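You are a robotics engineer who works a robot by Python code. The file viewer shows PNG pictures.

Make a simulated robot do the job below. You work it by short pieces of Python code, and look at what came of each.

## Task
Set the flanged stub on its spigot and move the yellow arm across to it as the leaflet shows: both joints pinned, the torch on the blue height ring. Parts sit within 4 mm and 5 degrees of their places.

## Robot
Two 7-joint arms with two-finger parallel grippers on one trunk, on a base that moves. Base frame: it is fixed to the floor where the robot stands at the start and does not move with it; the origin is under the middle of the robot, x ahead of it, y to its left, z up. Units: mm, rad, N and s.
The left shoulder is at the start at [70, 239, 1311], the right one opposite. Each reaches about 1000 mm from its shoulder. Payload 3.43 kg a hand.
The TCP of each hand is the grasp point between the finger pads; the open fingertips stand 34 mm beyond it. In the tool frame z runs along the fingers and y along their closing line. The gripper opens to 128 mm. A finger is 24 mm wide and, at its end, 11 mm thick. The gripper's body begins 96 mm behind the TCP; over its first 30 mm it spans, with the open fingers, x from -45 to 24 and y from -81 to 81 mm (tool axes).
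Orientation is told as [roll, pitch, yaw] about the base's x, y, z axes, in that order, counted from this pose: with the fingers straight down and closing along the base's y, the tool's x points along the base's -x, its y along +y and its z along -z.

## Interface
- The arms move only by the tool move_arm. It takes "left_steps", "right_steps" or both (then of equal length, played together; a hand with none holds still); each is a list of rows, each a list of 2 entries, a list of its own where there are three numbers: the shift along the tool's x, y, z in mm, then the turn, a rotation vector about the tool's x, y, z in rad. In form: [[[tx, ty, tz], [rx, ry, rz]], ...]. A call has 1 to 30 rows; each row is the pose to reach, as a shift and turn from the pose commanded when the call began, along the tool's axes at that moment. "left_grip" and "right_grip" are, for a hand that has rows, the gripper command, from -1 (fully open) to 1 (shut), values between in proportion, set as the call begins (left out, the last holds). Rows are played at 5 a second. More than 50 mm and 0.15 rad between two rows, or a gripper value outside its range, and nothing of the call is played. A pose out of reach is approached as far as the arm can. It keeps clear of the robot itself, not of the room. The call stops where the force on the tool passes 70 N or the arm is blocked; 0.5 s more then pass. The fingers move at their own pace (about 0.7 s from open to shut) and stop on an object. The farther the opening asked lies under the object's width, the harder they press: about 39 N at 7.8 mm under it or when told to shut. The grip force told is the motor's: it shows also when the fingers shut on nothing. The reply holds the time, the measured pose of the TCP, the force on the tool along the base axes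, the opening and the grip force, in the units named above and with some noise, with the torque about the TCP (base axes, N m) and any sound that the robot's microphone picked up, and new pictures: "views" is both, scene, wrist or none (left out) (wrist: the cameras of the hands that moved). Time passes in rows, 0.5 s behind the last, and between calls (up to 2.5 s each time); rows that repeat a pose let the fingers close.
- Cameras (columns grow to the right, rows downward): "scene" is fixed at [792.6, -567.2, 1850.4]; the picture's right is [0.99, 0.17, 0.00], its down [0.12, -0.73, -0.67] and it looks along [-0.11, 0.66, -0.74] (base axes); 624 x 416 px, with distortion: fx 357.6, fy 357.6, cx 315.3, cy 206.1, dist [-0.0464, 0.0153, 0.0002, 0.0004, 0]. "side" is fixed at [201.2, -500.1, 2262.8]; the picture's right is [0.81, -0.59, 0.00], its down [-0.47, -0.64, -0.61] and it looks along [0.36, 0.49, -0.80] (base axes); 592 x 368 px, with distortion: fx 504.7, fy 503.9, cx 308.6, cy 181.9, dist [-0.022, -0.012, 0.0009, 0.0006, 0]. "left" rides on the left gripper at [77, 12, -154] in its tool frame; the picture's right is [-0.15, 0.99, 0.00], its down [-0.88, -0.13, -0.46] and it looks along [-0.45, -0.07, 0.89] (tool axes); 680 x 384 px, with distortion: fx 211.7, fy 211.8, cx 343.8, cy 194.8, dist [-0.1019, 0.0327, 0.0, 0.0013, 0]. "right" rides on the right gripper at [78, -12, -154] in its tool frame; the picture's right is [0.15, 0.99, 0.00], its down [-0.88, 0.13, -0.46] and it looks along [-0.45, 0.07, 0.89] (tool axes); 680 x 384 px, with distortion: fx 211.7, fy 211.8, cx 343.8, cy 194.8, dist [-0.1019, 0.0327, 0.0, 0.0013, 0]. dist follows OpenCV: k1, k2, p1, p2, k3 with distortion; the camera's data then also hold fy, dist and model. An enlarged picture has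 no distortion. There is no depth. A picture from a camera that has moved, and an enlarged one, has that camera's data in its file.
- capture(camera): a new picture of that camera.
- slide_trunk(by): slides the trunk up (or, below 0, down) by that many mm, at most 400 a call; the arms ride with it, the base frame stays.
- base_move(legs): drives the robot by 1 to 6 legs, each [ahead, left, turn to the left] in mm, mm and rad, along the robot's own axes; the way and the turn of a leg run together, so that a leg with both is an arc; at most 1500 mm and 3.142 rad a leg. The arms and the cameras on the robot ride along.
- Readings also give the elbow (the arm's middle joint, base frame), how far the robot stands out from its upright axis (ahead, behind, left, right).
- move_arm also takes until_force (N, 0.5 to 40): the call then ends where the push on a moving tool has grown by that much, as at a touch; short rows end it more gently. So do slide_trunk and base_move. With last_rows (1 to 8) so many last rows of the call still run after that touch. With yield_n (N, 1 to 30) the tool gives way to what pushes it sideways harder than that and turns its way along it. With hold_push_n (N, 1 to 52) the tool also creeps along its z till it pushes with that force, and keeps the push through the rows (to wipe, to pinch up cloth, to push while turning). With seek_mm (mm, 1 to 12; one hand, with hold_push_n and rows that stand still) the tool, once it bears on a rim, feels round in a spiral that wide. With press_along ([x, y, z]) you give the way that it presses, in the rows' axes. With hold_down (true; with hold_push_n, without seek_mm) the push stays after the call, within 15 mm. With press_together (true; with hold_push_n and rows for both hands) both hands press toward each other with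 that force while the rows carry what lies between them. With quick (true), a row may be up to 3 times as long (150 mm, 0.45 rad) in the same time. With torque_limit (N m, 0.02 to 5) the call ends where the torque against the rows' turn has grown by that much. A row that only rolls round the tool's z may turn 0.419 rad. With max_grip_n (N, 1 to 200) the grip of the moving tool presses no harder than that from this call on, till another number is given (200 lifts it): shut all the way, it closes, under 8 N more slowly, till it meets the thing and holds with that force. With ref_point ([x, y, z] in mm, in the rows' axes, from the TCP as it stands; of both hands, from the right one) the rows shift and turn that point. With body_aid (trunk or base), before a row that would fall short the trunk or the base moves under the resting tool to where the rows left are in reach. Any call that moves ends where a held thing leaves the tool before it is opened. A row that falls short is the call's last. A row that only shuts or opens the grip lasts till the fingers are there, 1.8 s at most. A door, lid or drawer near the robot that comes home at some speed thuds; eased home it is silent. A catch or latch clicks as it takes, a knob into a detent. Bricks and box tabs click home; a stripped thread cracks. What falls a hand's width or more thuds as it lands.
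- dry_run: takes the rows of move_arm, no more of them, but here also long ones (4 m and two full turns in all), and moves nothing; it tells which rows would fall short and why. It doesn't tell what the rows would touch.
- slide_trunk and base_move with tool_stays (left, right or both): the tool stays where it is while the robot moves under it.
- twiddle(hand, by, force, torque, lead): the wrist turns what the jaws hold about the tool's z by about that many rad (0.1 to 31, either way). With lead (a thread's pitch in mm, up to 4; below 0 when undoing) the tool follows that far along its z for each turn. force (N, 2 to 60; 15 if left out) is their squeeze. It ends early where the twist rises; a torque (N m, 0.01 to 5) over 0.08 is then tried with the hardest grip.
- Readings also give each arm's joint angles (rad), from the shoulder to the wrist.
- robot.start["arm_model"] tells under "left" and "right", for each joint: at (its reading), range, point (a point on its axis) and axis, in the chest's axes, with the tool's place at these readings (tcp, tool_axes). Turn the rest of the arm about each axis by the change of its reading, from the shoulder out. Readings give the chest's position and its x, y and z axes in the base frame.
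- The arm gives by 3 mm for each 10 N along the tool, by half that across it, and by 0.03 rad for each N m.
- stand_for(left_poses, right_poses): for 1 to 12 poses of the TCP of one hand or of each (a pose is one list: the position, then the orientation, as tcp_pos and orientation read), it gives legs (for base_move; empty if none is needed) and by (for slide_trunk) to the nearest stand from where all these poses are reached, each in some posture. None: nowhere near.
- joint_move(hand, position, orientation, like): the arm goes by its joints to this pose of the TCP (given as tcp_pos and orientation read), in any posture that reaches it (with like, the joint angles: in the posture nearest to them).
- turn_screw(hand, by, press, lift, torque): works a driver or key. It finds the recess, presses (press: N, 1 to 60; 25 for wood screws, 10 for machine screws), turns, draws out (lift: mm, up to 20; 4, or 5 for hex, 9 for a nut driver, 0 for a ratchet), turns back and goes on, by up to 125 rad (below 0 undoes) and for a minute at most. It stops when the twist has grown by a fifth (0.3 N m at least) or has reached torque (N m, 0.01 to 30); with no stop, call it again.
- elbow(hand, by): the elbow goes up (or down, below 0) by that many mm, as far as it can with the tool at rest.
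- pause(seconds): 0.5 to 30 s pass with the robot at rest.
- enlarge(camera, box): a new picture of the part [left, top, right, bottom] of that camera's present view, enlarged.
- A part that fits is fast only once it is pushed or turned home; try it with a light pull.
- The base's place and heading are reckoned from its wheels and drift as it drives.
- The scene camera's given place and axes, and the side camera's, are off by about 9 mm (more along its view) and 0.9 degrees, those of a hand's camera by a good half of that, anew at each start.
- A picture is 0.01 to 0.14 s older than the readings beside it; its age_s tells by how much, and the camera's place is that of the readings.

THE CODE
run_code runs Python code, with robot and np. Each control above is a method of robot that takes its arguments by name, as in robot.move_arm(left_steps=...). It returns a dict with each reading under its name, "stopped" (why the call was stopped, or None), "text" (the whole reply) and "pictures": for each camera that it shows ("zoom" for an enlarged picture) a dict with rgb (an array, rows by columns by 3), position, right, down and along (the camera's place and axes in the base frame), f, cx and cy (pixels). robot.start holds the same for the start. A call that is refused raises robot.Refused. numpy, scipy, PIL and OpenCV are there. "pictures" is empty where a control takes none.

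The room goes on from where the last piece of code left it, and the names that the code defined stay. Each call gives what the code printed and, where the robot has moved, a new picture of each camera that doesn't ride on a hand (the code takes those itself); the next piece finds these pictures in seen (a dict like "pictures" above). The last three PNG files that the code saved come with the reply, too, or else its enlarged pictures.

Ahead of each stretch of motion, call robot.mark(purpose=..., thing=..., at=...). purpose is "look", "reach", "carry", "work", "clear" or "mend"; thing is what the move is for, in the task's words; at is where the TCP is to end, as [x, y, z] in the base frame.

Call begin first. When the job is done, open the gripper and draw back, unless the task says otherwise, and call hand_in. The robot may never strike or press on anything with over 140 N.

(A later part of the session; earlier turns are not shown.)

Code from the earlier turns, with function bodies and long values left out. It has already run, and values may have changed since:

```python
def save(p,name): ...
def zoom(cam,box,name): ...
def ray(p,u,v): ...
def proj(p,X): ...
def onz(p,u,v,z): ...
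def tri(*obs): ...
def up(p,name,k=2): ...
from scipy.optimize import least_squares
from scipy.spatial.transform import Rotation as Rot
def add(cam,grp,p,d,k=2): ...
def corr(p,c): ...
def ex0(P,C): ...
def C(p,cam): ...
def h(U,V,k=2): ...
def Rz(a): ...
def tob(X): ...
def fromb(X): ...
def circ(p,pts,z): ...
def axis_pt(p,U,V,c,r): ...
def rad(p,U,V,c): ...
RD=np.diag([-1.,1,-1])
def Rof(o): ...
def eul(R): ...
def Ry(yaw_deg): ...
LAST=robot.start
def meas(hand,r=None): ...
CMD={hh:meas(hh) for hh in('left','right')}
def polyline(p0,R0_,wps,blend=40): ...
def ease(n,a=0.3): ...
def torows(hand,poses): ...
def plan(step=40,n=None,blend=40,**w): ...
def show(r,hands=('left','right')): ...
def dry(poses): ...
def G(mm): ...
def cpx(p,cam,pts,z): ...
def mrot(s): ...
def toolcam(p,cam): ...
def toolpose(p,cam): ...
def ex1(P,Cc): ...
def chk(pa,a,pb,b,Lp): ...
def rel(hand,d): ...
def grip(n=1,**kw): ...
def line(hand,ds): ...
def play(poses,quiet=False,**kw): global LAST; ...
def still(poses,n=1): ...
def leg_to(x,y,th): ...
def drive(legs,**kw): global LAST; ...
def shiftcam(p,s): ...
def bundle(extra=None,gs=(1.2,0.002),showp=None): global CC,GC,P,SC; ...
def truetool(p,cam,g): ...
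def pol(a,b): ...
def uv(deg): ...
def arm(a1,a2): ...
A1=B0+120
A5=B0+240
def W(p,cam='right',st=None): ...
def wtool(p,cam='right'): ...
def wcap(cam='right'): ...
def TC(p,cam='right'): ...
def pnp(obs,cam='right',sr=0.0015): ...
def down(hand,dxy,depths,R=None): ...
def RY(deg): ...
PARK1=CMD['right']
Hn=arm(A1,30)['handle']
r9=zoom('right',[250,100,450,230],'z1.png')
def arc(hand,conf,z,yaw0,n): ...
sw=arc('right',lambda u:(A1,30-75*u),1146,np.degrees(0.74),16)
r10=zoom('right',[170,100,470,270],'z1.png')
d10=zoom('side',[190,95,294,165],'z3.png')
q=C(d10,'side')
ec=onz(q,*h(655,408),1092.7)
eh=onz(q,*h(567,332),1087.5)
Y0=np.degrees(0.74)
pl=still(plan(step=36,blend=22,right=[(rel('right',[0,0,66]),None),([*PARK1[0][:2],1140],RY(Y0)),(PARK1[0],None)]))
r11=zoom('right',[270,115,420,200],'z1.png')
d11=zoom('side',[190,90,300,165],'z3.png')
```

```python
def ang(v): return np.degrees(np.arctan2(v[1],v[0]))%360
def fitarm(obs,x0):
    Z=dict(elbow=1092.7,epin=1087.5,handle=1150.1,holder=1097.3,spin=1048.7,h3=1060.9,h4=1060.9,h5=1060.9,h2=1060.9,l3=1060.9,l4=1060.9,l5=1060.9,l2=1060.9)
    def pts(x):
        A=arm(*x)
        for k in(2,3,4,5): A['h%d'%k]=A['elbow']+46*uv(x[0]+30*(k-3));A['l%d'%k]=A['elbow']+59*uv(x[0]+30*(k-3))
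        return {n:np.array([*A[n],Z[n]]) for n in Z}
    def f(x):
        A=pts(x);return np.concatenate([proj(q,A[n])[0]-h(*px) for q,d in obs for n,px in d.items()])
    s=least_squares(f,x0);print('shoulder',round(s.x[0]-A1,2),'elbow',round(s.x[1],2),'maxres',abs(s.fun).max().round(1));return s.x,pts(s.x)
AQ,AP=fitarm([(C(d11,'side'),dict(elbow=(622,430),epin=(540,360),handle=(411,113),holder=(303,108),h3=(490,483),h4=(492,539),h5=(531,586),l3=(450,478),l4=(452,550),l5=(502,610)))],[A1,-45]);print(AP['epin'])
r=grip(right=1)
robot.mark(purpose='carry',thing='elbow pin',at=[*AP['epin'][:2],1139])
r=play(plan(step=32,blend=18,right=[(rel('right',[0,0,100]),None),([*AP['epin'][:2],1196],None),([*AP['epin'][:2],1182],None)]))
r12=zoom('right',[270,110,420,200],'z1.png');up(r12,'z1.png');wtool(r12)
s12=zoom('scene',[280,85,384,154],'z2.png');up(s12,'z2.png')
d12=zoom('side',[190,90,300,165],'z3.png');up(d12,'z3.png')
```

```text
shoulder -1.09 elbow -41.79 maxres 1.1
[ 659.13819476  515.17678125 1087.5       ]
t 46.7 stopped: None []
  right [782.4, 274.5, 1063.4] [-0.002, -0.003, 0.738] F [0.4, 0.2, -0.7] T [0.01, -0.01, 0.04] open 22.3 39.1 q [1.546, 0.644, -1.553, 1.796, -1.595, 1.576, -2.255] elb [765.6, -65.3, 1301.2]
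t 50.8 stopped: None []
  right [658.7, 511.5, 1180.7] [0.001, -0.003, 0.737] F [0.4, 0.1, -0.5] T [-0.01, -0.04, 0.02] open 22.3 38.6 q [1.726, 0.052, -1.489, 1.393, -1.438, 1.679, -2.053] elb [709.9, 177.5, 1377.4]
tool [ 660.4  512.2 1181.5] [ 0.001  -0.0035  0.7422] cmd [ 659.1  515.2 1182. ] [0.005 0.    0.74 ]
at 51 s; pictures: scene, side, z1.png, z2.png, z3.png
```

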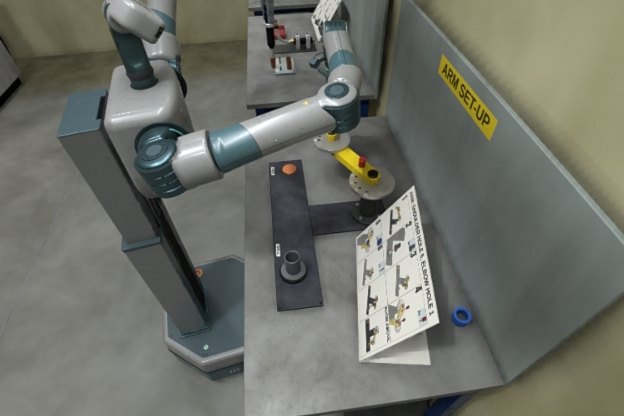

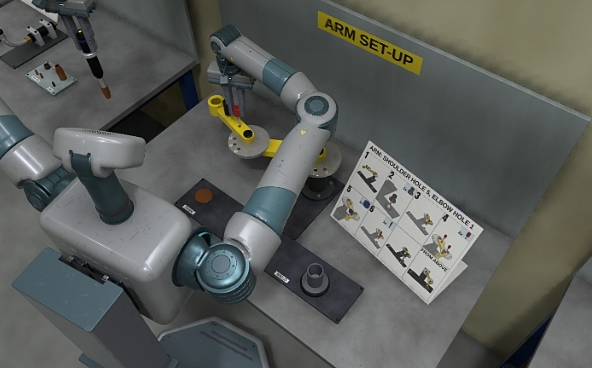

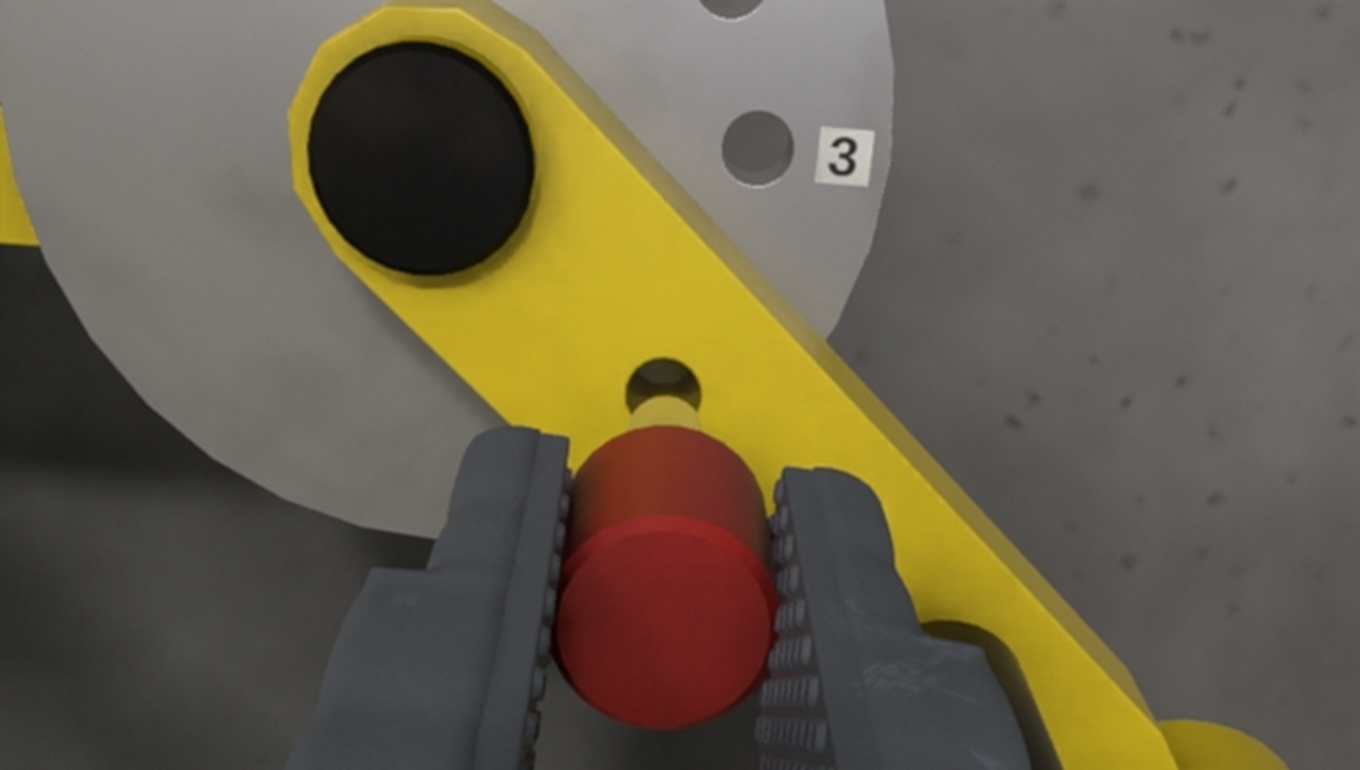

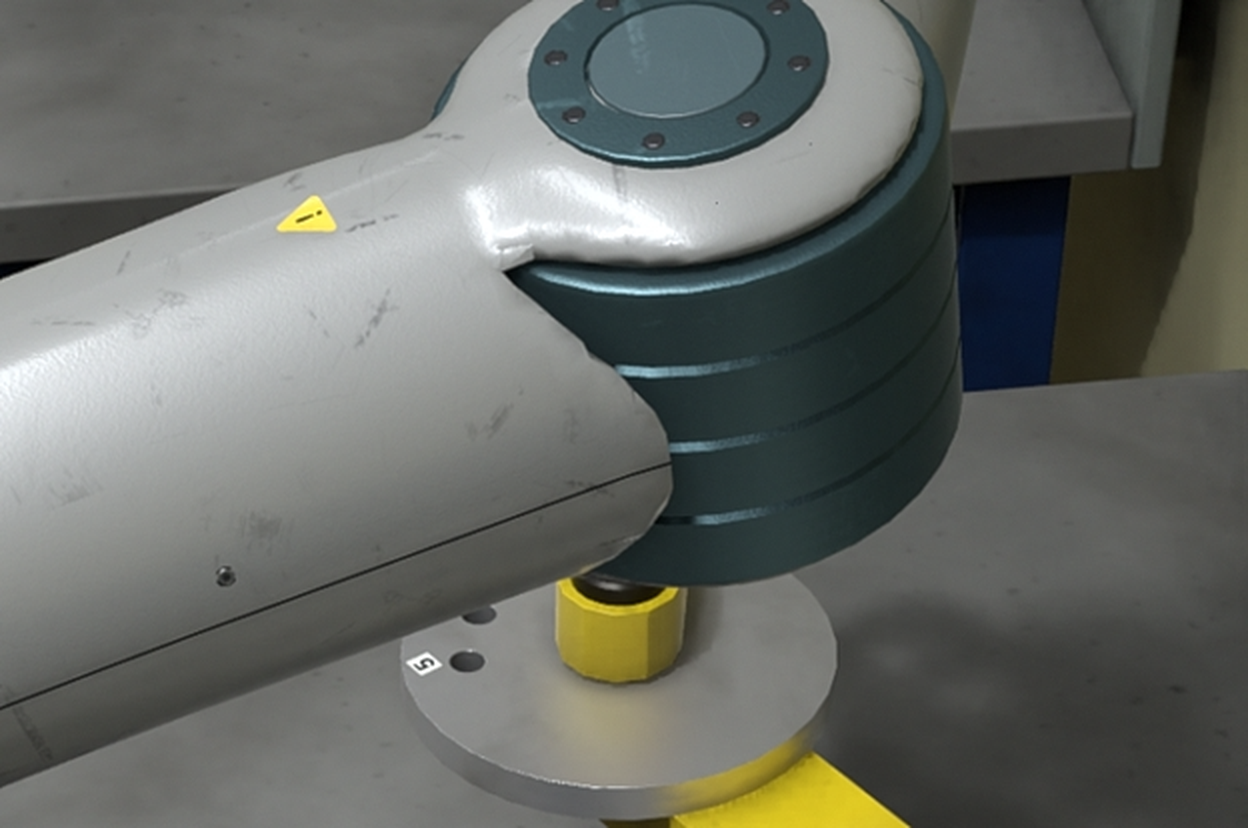

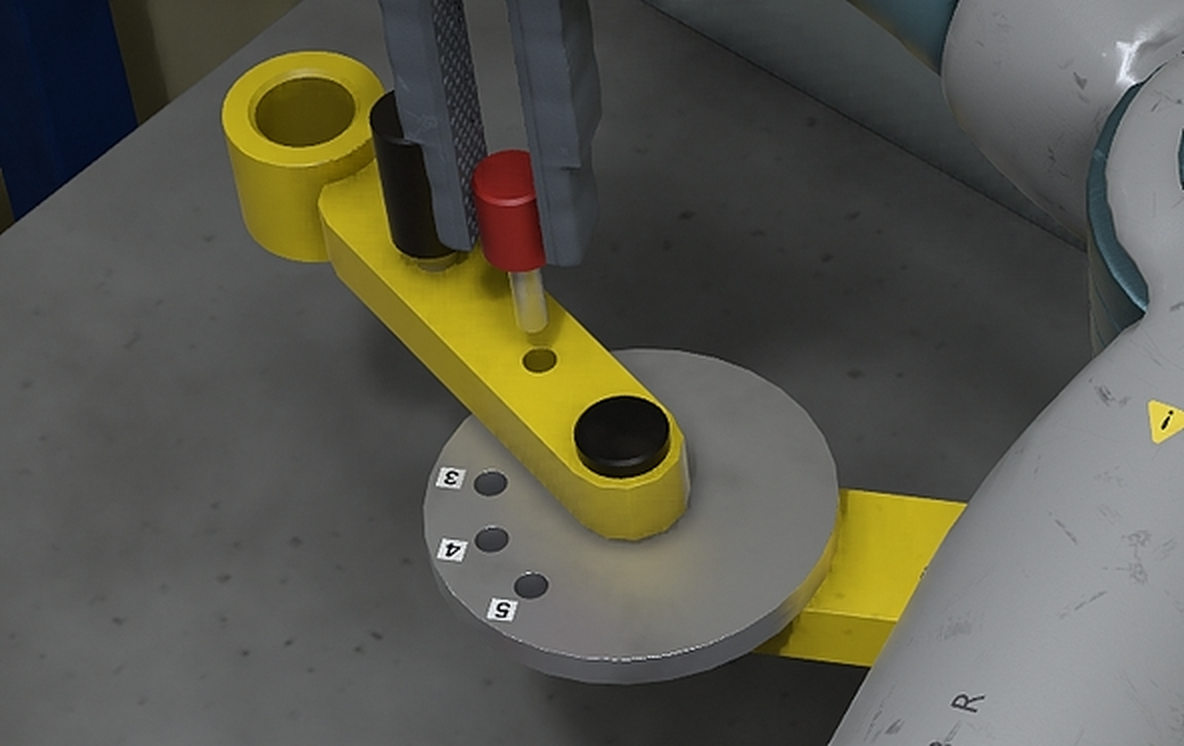

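```python
a,R=pnp([(r12,[(AP['elbow'],(420,161)),(AP['epin'],(663,393)),(AP['h3'],(758,149)),(AP['l3'],(844,157))])])
tp=circ(TC(r12),[(630,422),(645,401),(665,395),(688,404),(700,424)],78);print(tp)
tip=a+R@[*tp[0],78];print(tip,AP['epin'])
q=C(d12,'side');print('lateral',rad(q,513,305,AP['epin']),rad(q,546,305,AP['epin']),rad(q,540,360,AP['epin']),'tip z',axis_pt(q,534,333,AP['epin'],4))
dxy=(AP['epin']-tip)[:2];print(dxy)
if np.linalg.norm(dxy)<2:
    dz=tip[2]-1060.9
    r=play(down('right',dxy,[5,10,14,18,22,27,32,37,dz-2,dz+0.5]),until_force=6)
    d13=zoom('side',[190,90,300,165],'z3.png');up(d13,'z3.png')
```

```text
pnp tool [ 658.64  514.86 1181.33] [ 0.0008 -0.0034  0.7422] d [-1.8  2.6 -0.2] maxres 0.9 cmd [ 659.1  515.2 1182. ]
(array([-0.3,  0.2]), np.float64(4.8), 0.02)
[ 658.87347469  515.43290652 1103.33369718] [ 659.13819476  515.17678125 1087.5       ]
lateral 5.5 -4.7 -0.2 tip z 1103.9
[ 0.26472006 -0.25612526]
t 53.4 stopped: None []
  right [659.1, 513.4, 1139.3] [0.001, -0.003, 0.737] F [0.4, 0.0, -0.5] T [0.01, -0.03, -0.03] open 22.3 39.0 q [1.67, 0.059, -1.524, 1.419, -1.487, 1.632, -2.042] elb [710.2, 172.6, 1353.4]
at 53 s; pictures: scene, side, z3.png
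```

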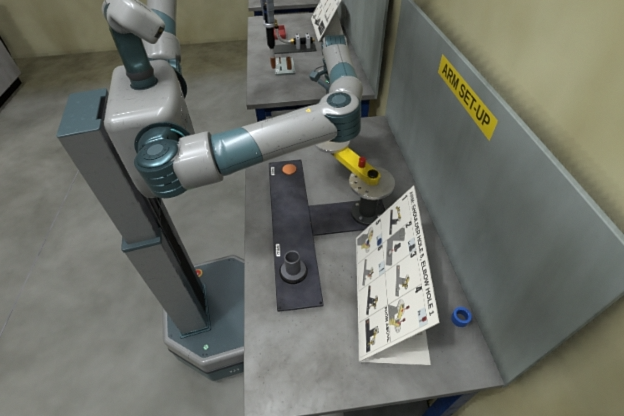

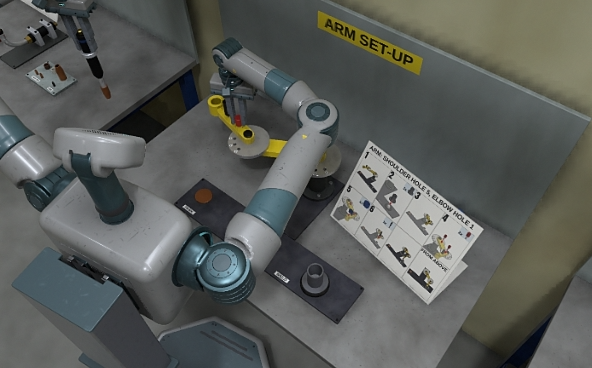

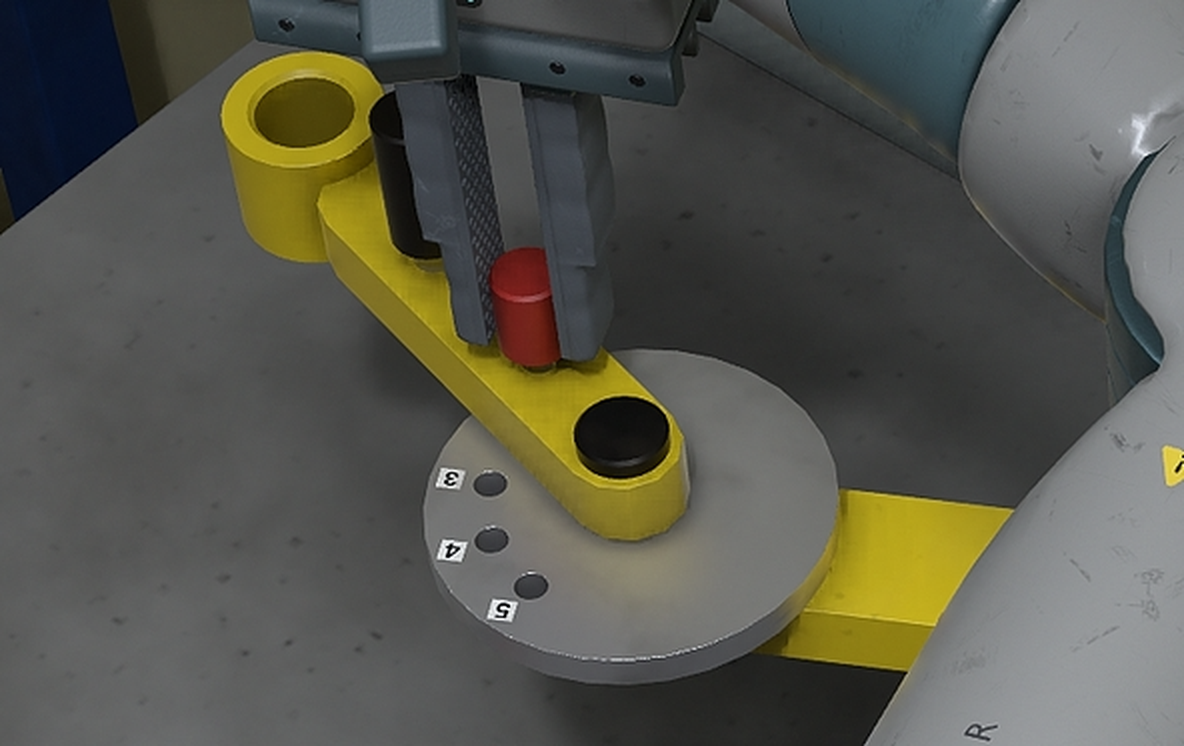

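```python
Sp=AP['spin'][:2]
robot.mark(purpose='reach',thing='shoulder pin',at=[*Sp,1091])
pl=still(plan(step=32,blend=18,right=[(rel('right',[0,0,42]),None),([*Sp,1140],RY(16)),([*Sp,1091],None)]))
print([p.round().tolist() for p,R in pl['right']])
r=play(pl,right_grip=G(40))
r14=zoom('right',[270,110,420,200],'z1.png');up(r14,'z1.png');wtool(r14)
d14=zoom('side',[190,90,300,165],'z3.png');up(d14,'z3.png')
```

```text
[[659.0, 515.0, 1139.0], [659.0, 515.0, 1143.0], [659.0, 515.0, 1153.0], [660.0, 514.0, 1170.0], [669.0, 503.0, 1178.0], [686.0, 479.0, 1172.0], [704.0, 456.0, 1166.0], [722.0, 432.0, 1160.0], [740.0, 408.0, 1154.0], [758.0, 385.0, 1148.0], [775.0, 362.0, 1141.0], [781.0, 355.0, 1123.0], [781.0, 355.0, 1105.0], [781.0, 355.0, 1095.0], [781.0, 355.0, 1091.0]]
t 57.2 stopped: None []
  right [780.2, 352.1, 1091.2] [0.003, -0.004, 0.274] F [-0.8, 0.3, -0.2] T [0.01, 0.02, 0.0] open 40.5 0.0 q [1.6, 0.468, -1.566, 1.623, -1.548, 1.581, -1.787] elb [763.4, 7.7, 1322.6]
tool [ 785.1  350.9 1091.2] [ 0.0021 -0.0034  0.2782] cmd [ 781.1  354.6 1091. ] [0.0045 0.0022 0.2793]
at 57 s; pictures: scene, side, z1.png, z3.png
```

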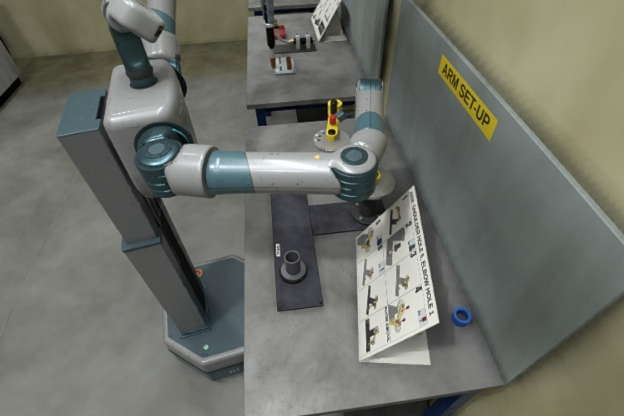

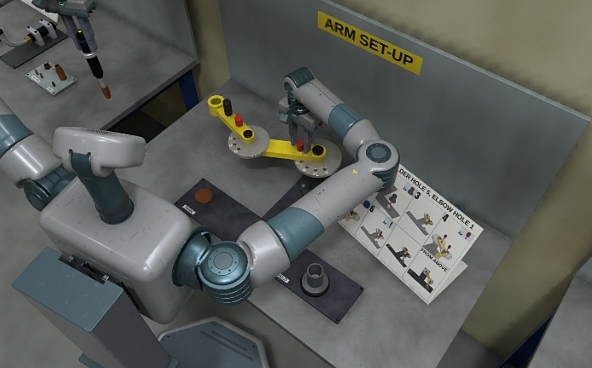

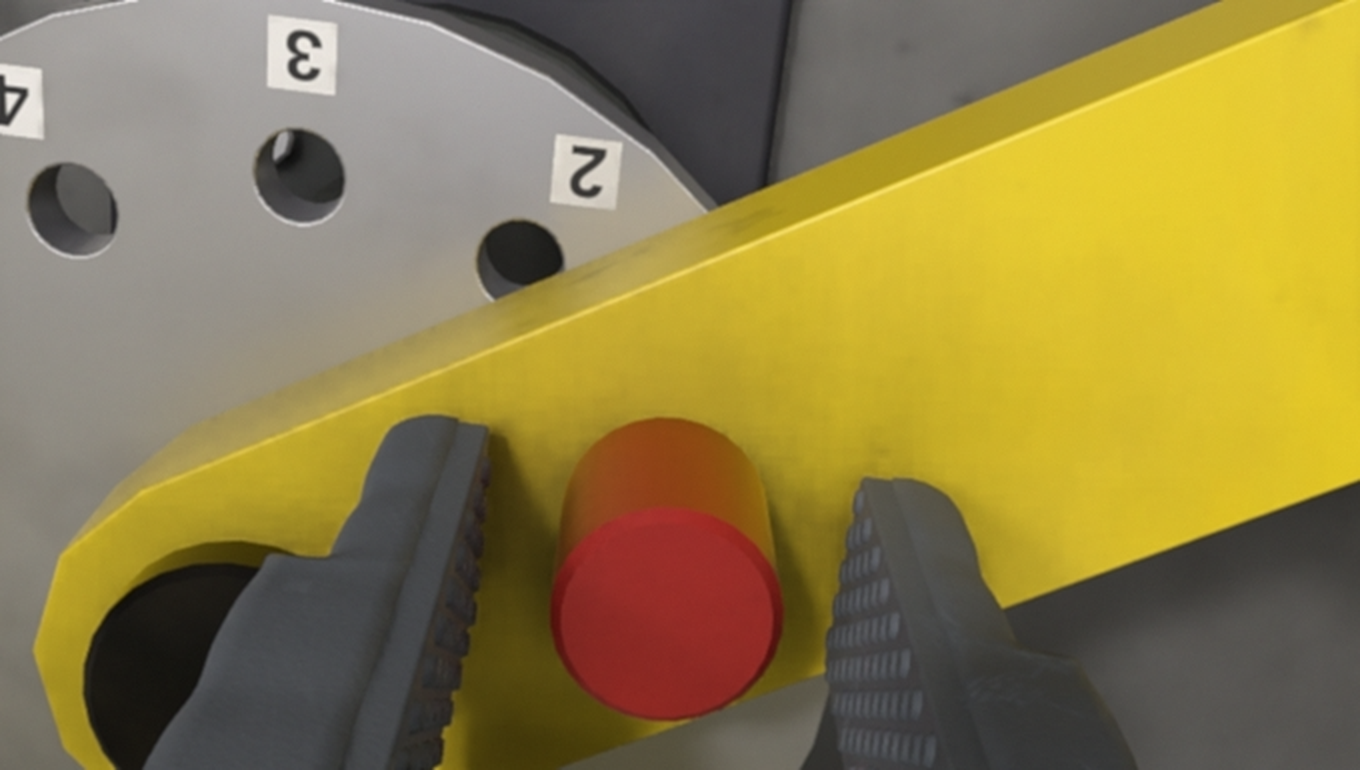

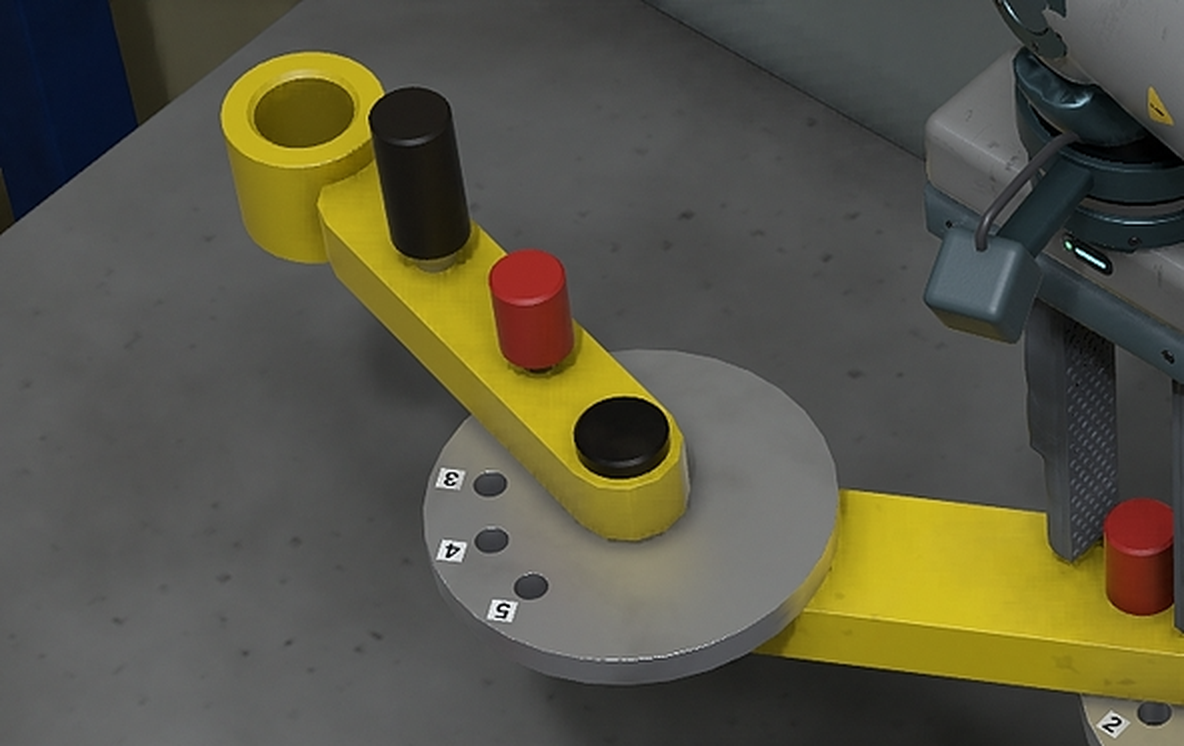

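```python
r=grip(right=1)
robot.mark(purpose='carry',thing='shoulder pin',at=[*AP['h5'][:2],1103])
r=play(plan(step=28,blend=18,right=[(rel('right',[0,0,66]),None),([*AP['h5'][:2],1182],None),([*AP['h5'][:2],1156],None)]))
r15=zoom('right',[270,110,420,200],'z1.png');up(r15,'z1.png');wtool(r15)
d15=zoom('side',[190,90,300,165],'z3.png');up(d15,'z3.png')
```

```text
t 57.9 stopped: None []
  right [780.3, 352.4, 1091.1] [-0.001, -0.003, 0.275] F [0.7, -1.1, -0.4] T [-0.06, -0.01, 0.0] open 22.8 38.9 q [1.6, 0.464, -1.566, 1.62, -1.548, 1.583, -1.787] elb [763.5, 9.4, 1322.0]
t 61.2 stopped: None []
  right [617.3, 454.8, 1155.8] [0.001, -0.003, 0.275] F [-0.3, 0.5, -0.9] T [-0.01, 0.0, -0.03] open 22.8 38.9 q [1.709, 0.166, -1.517, 1.703, -1.431, 1.625, -1.398] elb [732.2, 131.5, 1368.9]
tool [ 620.8  453.8 1154.2] [0.0005 0.0004 0.2769] cmd [ 618.3  456.6 1156. ] [0.0045 0.0022 0.2793]
at 61 s; pictures: scene, side, z1.png, z3.png
```

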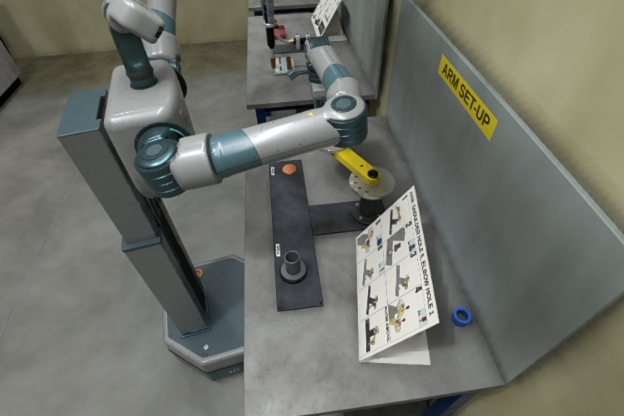

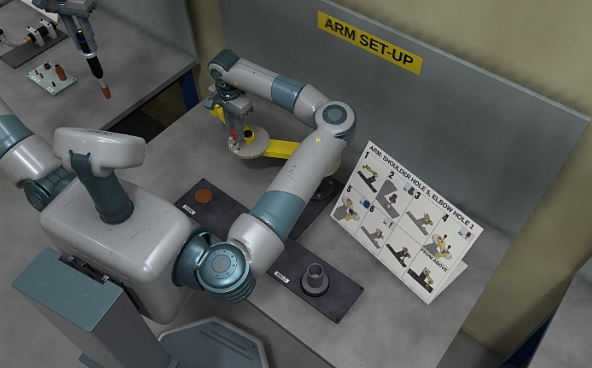

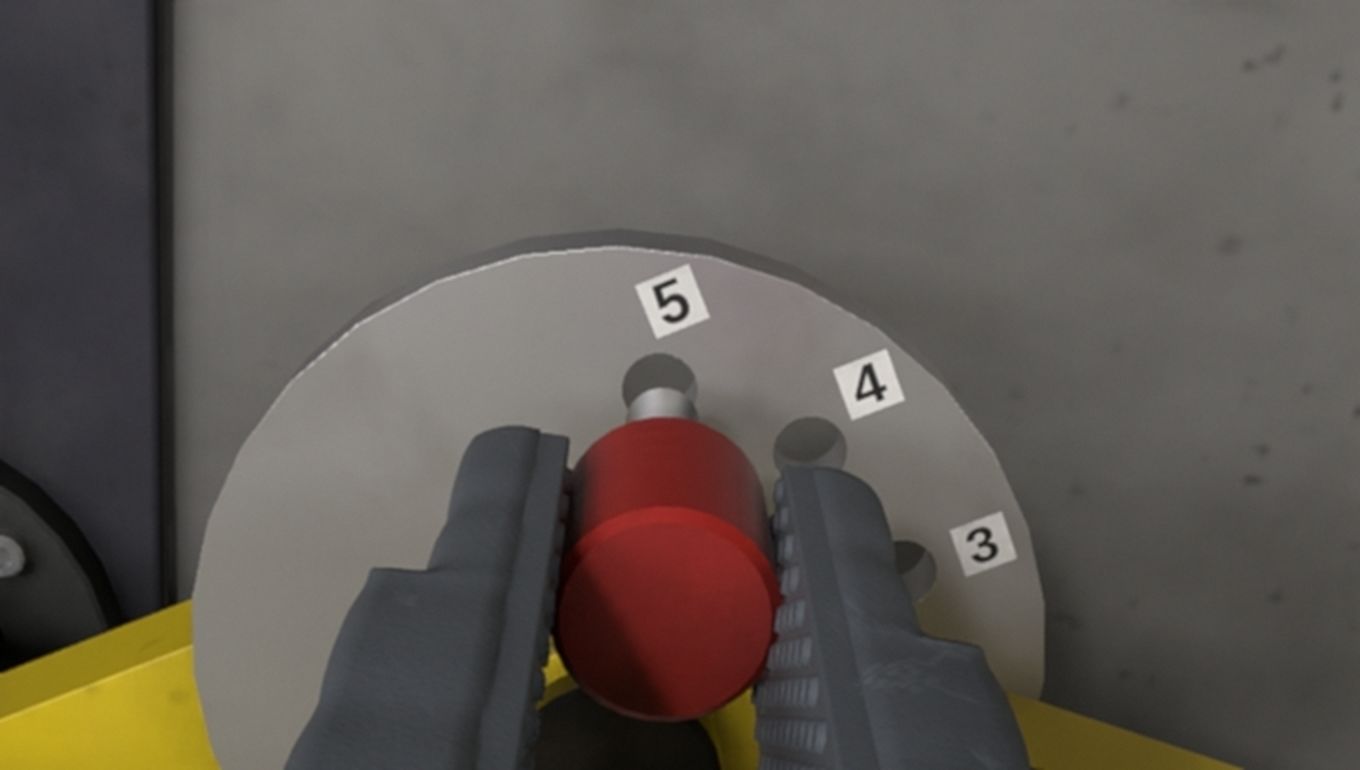

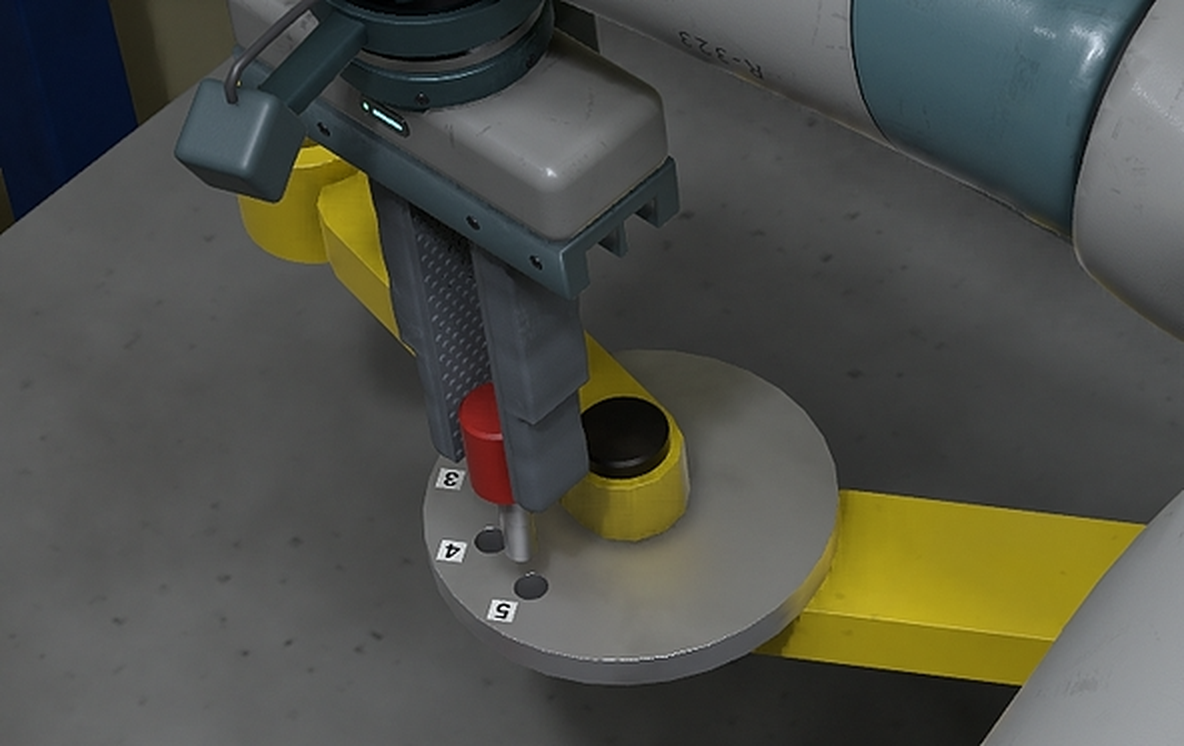

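```python
AQ,AP=fitarm([(C(d14,'side'),dict(elbow=(622,431),handle=(410,114),holder=(302,109),h3=(490,484),h4=(492,540),h5=(531,587),l3=(450,479),l4=(452,551),l5=(502,611)))],[A1,-45])
a,R=pnp([(r15,[(AP['h5'],(659,389)),(AP['l5'],(672,301)),(AP['l4'],(868,384)),(AP['l3'],(983,544)),(AP['h4'],(810,451))])])
tp=circ(TC(r15),[(627,414),(642,394),(662,387),(685,395),(697,416)],78);print(tp)
tip=a+R@[*tp[0],78];print(tip,AP['h5'])
q=C(d15,'side');print('lateral',rad(q,503,535,AP['h5']),rad(q,536,535,AP['h5']),rad(q,531,587,AP['h5']),'tip z',axis_pt(q,522,562,AP['h5'],4))
dxy=(AP['h5']-tip)[:2];print(dxy)
if np.linalg.norm(dxy)<2:
    dz=tip[2]-1060.9+36
    r=play(down('right',dxy,[5,10,14,18,22,27,32,37,42,47,dz-1.5,dz+1]),until_force=6)
    d16=zoom('side',[190,90,300,165],'z3.png');up(d16,'z3.png')
```

```text
shoulder -1.0 elbow -41.76 maxres 1.1
pnp tool [ 618.29  457.17 1154.58] [0.0005 0.0004 0.2787] d [-2.5  3.4  0.4] maxres 0.7 cmd [ 618.3  456.6 1156. ]
(array([ 0.7, -0.3]), np.float64(4.8), 0.05)
[ 617.66301423  456.71353917 1076.58113826] [ 618.04920146  456.34900543 1060.9       ]
lateral 5.7 -4.3 -0.1 tip z 1076.9
[ 0.38618724 -0.36453374]
t 64.1 stopped: None []
  right [619.1, 453.9, 1103.2] [0.001, -0.003, 0.275] F [-0.3, 0.5, 0.2] T [0.03, -0.01, -0.01] open 22.8 39.1 q [1.637, 0.169, -1.567, 1.724, -1.51, 1.573, -1.388] elb [733.9, 130.9, 1340.9]
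at 64 s; pictures: scene, side, z3.png
```

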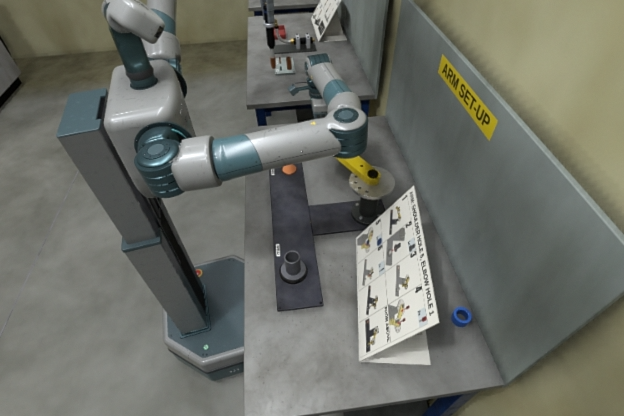

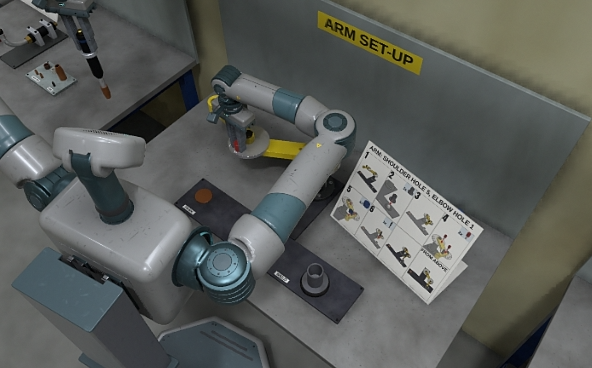

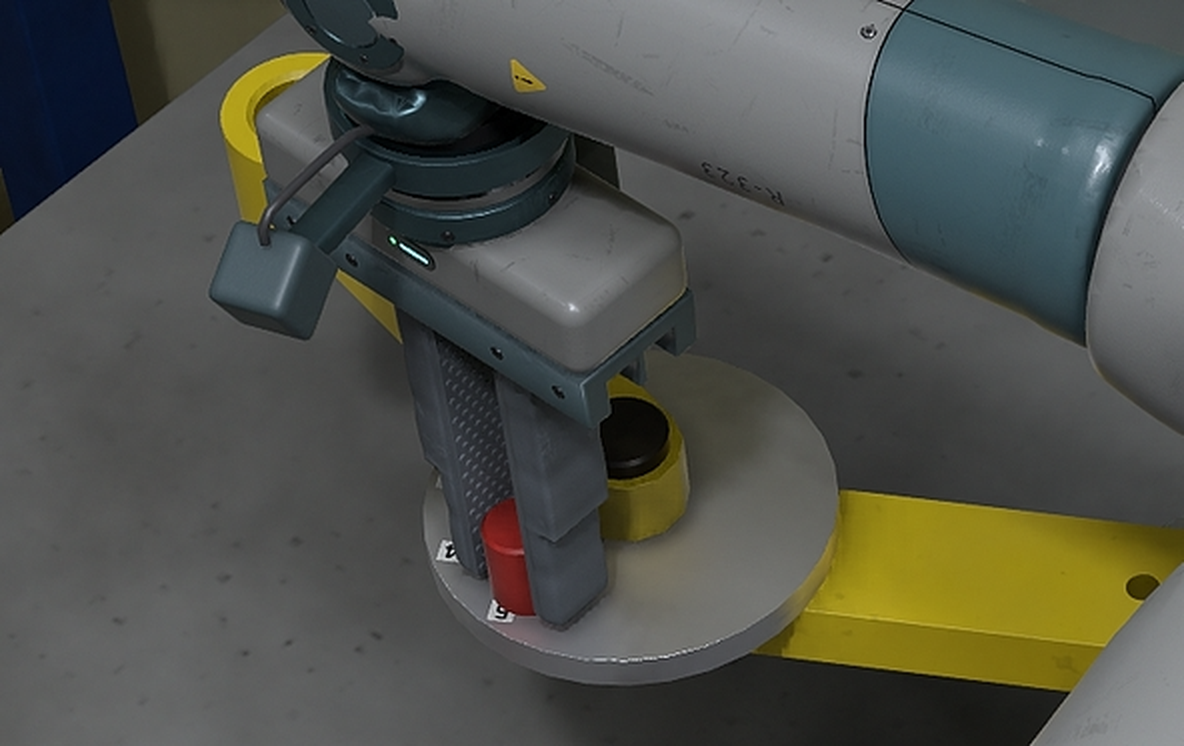

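```python
Hn=AP['handle'][:2]
robot.mark(purpose='reach',thing="yellow arm's handle",at=[*Hn,1146])
pl=still(plan(step=34,blend=18,right=[(rel('right',[0,0,45]),None),(rel('right',[5,35,105]),RY(-20)),([*Hn,1208],RY(-60)),([*Hn,1146],None)]))
print([p.round().tolist() for p,R in pl['right']])
r=play(pl,right_grip=G(46))
r17=zoom('right',[220,70,470,250],'z1.png');up(r17,'z1.png');wtool(r17)
d17=zoom('side',[190,90,300,165],'z3.png');up(d17,'z3.png')
def conf(u): return (np.interp(u,[0,.955,1],[AQ[0],A5-3,A5]),np.interp(u,[0,.3,.955,1],[AQ[1],-45,-46,-60]))
sw=arc('right',conf,1146,-60,30);dry({'right':sw})
```

```text
[[619.0, 456.0, 1103.0], [619.0, 456.0, 1106.0], [619.0, 456.0, 1113.0], [619.0, 456.0, 1126.0], [619.0, 457.0, 1142.0], [619.0, 459.0, 1154.0], [620.0, 465.0, 1162.0], [621.0, 470.0, 1173.0], [622.0, 477.0, 1183.0], [622.0, 483.0, 1193.0], [623.0, 489.0, 1204.0], [626.0, 499.0, 1208.0], [631.0, 512.0, 1208.0], [636.0, 525.0, 1208.0], [641.0, 537.0, 1208.0], [646.0, 550.0, 1208.0], [650.0, 563.0, 1208.0], [654.0, 572.0, 1204.0], [654.0, 574.0, 1186.0], [654.0, 574.0, 1168.0], [654.0, 574.0, 1156.0], [654.0, 574.0, 1148.0], [654.0, 574.0, 1146.0]]
t 69.8 stopped: None []
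  right [654.1, 571.3, 1144.8] [0.001, 0.0, -1.052] F [-0.2, -0.8, 0.2] T [-0.01, -0.01, 0.0] open 45.4 0.0 q [1.738, -0.094, -1.623, 1.171, -1.396, 1.569, -0.354] elb [673.4, 229.4, 1381.5]
tool [ 658.3  570.8 1144.5] [ 2.4000e-03  8.0000e-04 -1.0492e+00] cmd [ 654.4  573.8 1146. ] [-0.0011  0.0049 -1.0472]
right hand would fall short: row 19, 20, 21, 22, 23 (row 19: joint 4 at its end (1 is at the shoulder); short by 22.0 mm and 0.07 rad; another posture of the arm reaches the last pose; with body_aid the robot looks for a place from which the rows are in reach)
at 70 s; pictures: scene, side, z1.png, z3.png
```

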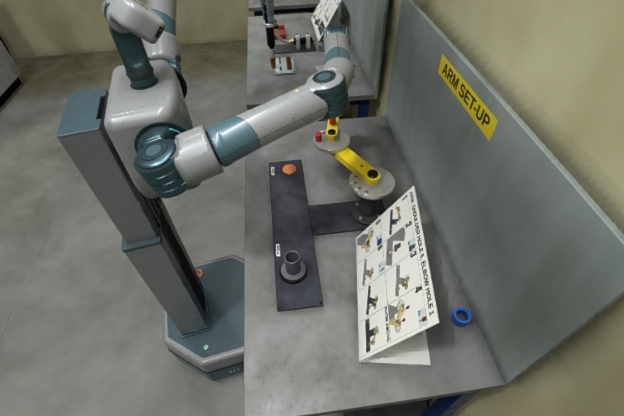

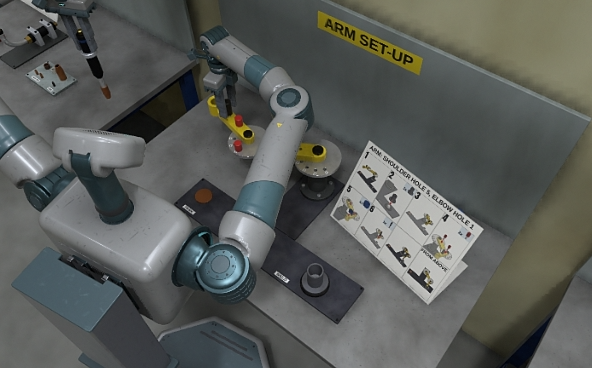

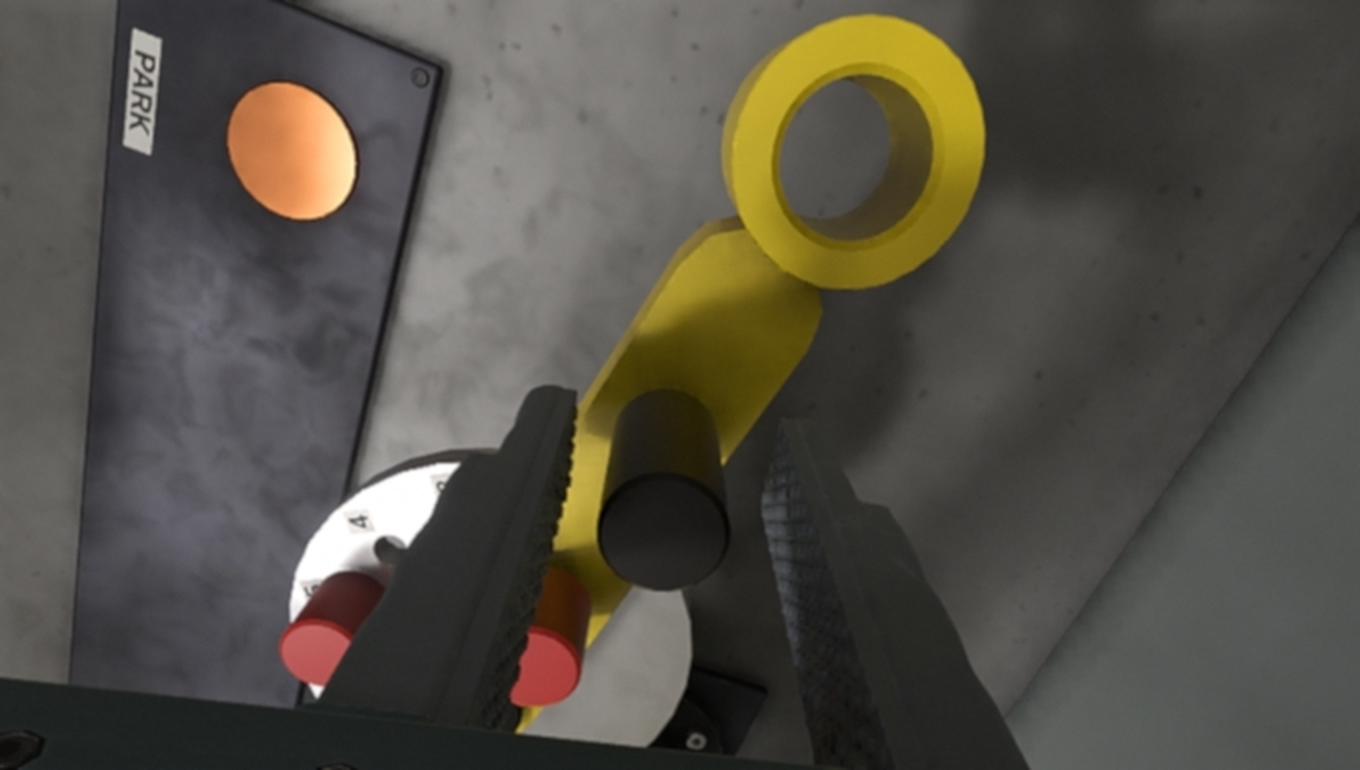

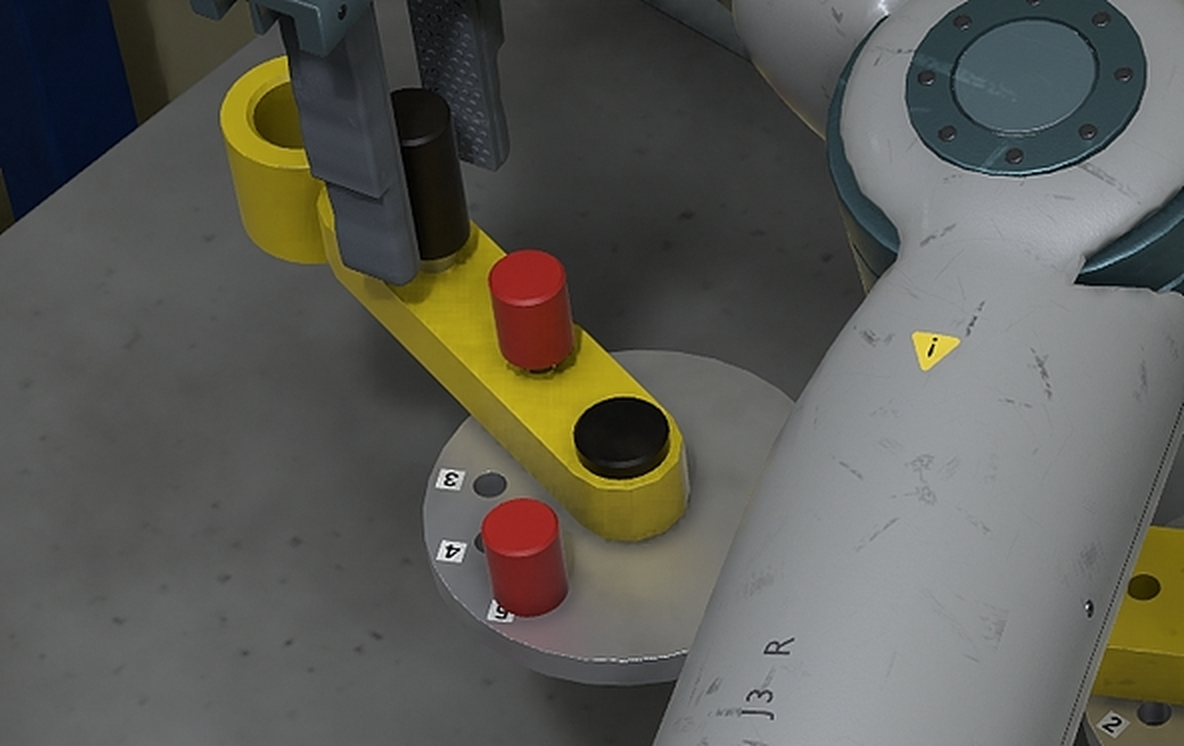

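```python
AM=robot.start['arm_model']
def fk(hand,q):
    m=AM[hand];R=np.eye(3);t=np.zeros(3);pts=[]
    for i in range(7):
        p=np.array(m['point'][i]);pts.append(R@p+t)
        ax=np.array(m['axis'][i]);Ri=Rot.from_rotvec(ax/np.linalg.norm(ax)*(q[i]-m['at'][i])).as_matrix()
        t=R@(p-Ri@p)+t;R=R@Ri
    return R@np.array(m['tcp'])+t,R@np.array(m['tool_axes']).T,np.array(pts)
q=list(LAST['right_joint angles']);cp=np.array(LAST['chest position']);ca=np.array(LAST['chest axes']).T
p,R,pts=fk('right',q);print(cp+ca@p,LAST['right_tcp_pos'],cp+ca@pts[1],LAST['trunk travel left (down, up)'])
for q4 in (0.035,0.3,0.6,0.9,1.2,2.3,2.4,2.45,2.513):
    q[3]=q4;pts=fk('right',q)[2];print(q4,np.linalg.norm(pts[5]-pts[1]).round())
shw=cp+ca@pts[1]
print([int(np.linalg.norm(p+[0,0,236]-shw)) for p,R in sw])
print(robot.stand_for(right_poses=[[*p.tolist(),*eul(R).tolist()] for p,R in sw[::3]+[sw[-1]]])['text'])
```

```text
[ 651.97850506  568.4242625  1147.11968532] [654.1, 571.3, 1144.8] [ 335.968958    -25.32480183 1308.59901549] [-788.0, 152.0]
0.035 766.0
0.3 766.0
0.6 751.0
0.9 718.0
1.2 670.0
2.3 381.0
2.4 349.0
2.45 332.0
2.513 311.0
[680, 676, 668, 658, 644, 626, 605, 581, 553, 523, 492, 462, 432, 404, 377, 353, 333, 316, 305, 299, 300, 306, 316, 328, 339, 349, 351, 354, 355, 356]
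legs: [[0.0, 225.0, 0.0]]
by: 0.0
at 70 s; pictures: scene, side
```

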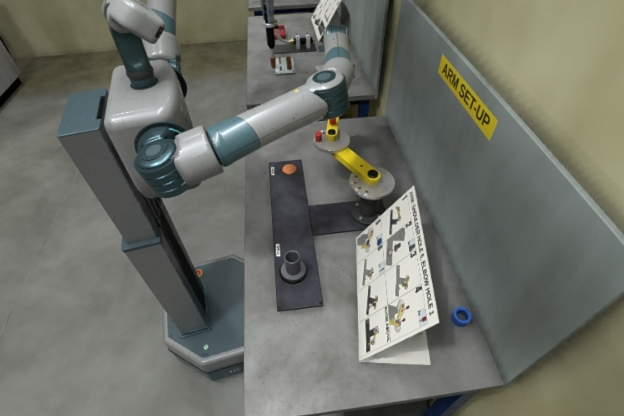

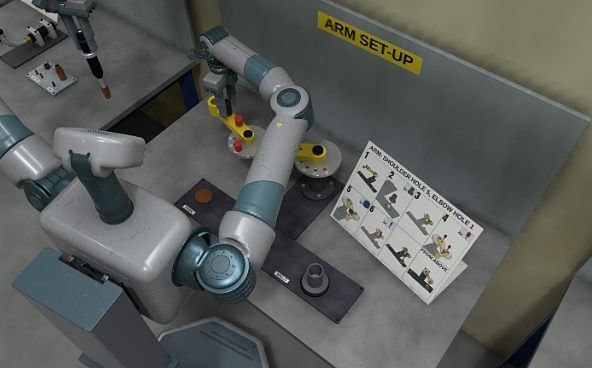

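```python
robot.mark(purpose='reach',thing="yellow arm's handle",at=[*Hn,1146])
keep=CMD['right']
r=drive([[-55,-8,0]],tool_stays='right');CMD['right']=keep
dry({'right':sw})
r18=zoom('right',[220,70,470,250],'z1.png');up(r18,'z1.png');wtool(r18)
r18b=zoom('right',[60,120,330,270],'z2.png');up(r18b,'z2.png')
```

```text
t 72.1 stopped: None []
  left [317.1, 793.3, 1362.1] [-0.003, -0.002, 0.732] F [-0.3, -0.1, -5.1] T [0.03, -0.01, 0.0] open 31.7 39.1 q [-0.208, 2.175, 0.433, 1.672, 2.175, -1.66, 0.583] elb [-11.9, 708.6, 1552.3]
  right [653.7, 572.6, 1145.5] [0.001, 0.0, -1.052] F [0.3, -0.1, -0.5] T [0.0, 0.0, -0.01] open 45.4 0.1 q [1.723, -0.199, -1.628, 0.846, -1.405, 1.597, -0.569] elb [601.4, 229.5, 1369.3]
[117.6, 121.2, 0.472] [122.8, 127.6, 1308.1]
every row is in reach
tool [ 658.2  571.1 1144.8] [ 0.0033  0.0017 -1.0496] cmd [ 654.4  573.8 1146. ] [-0.0011  0.0049 -1.0472]
at 72 s; pictures: scene, side, z1.png, z2.png
```

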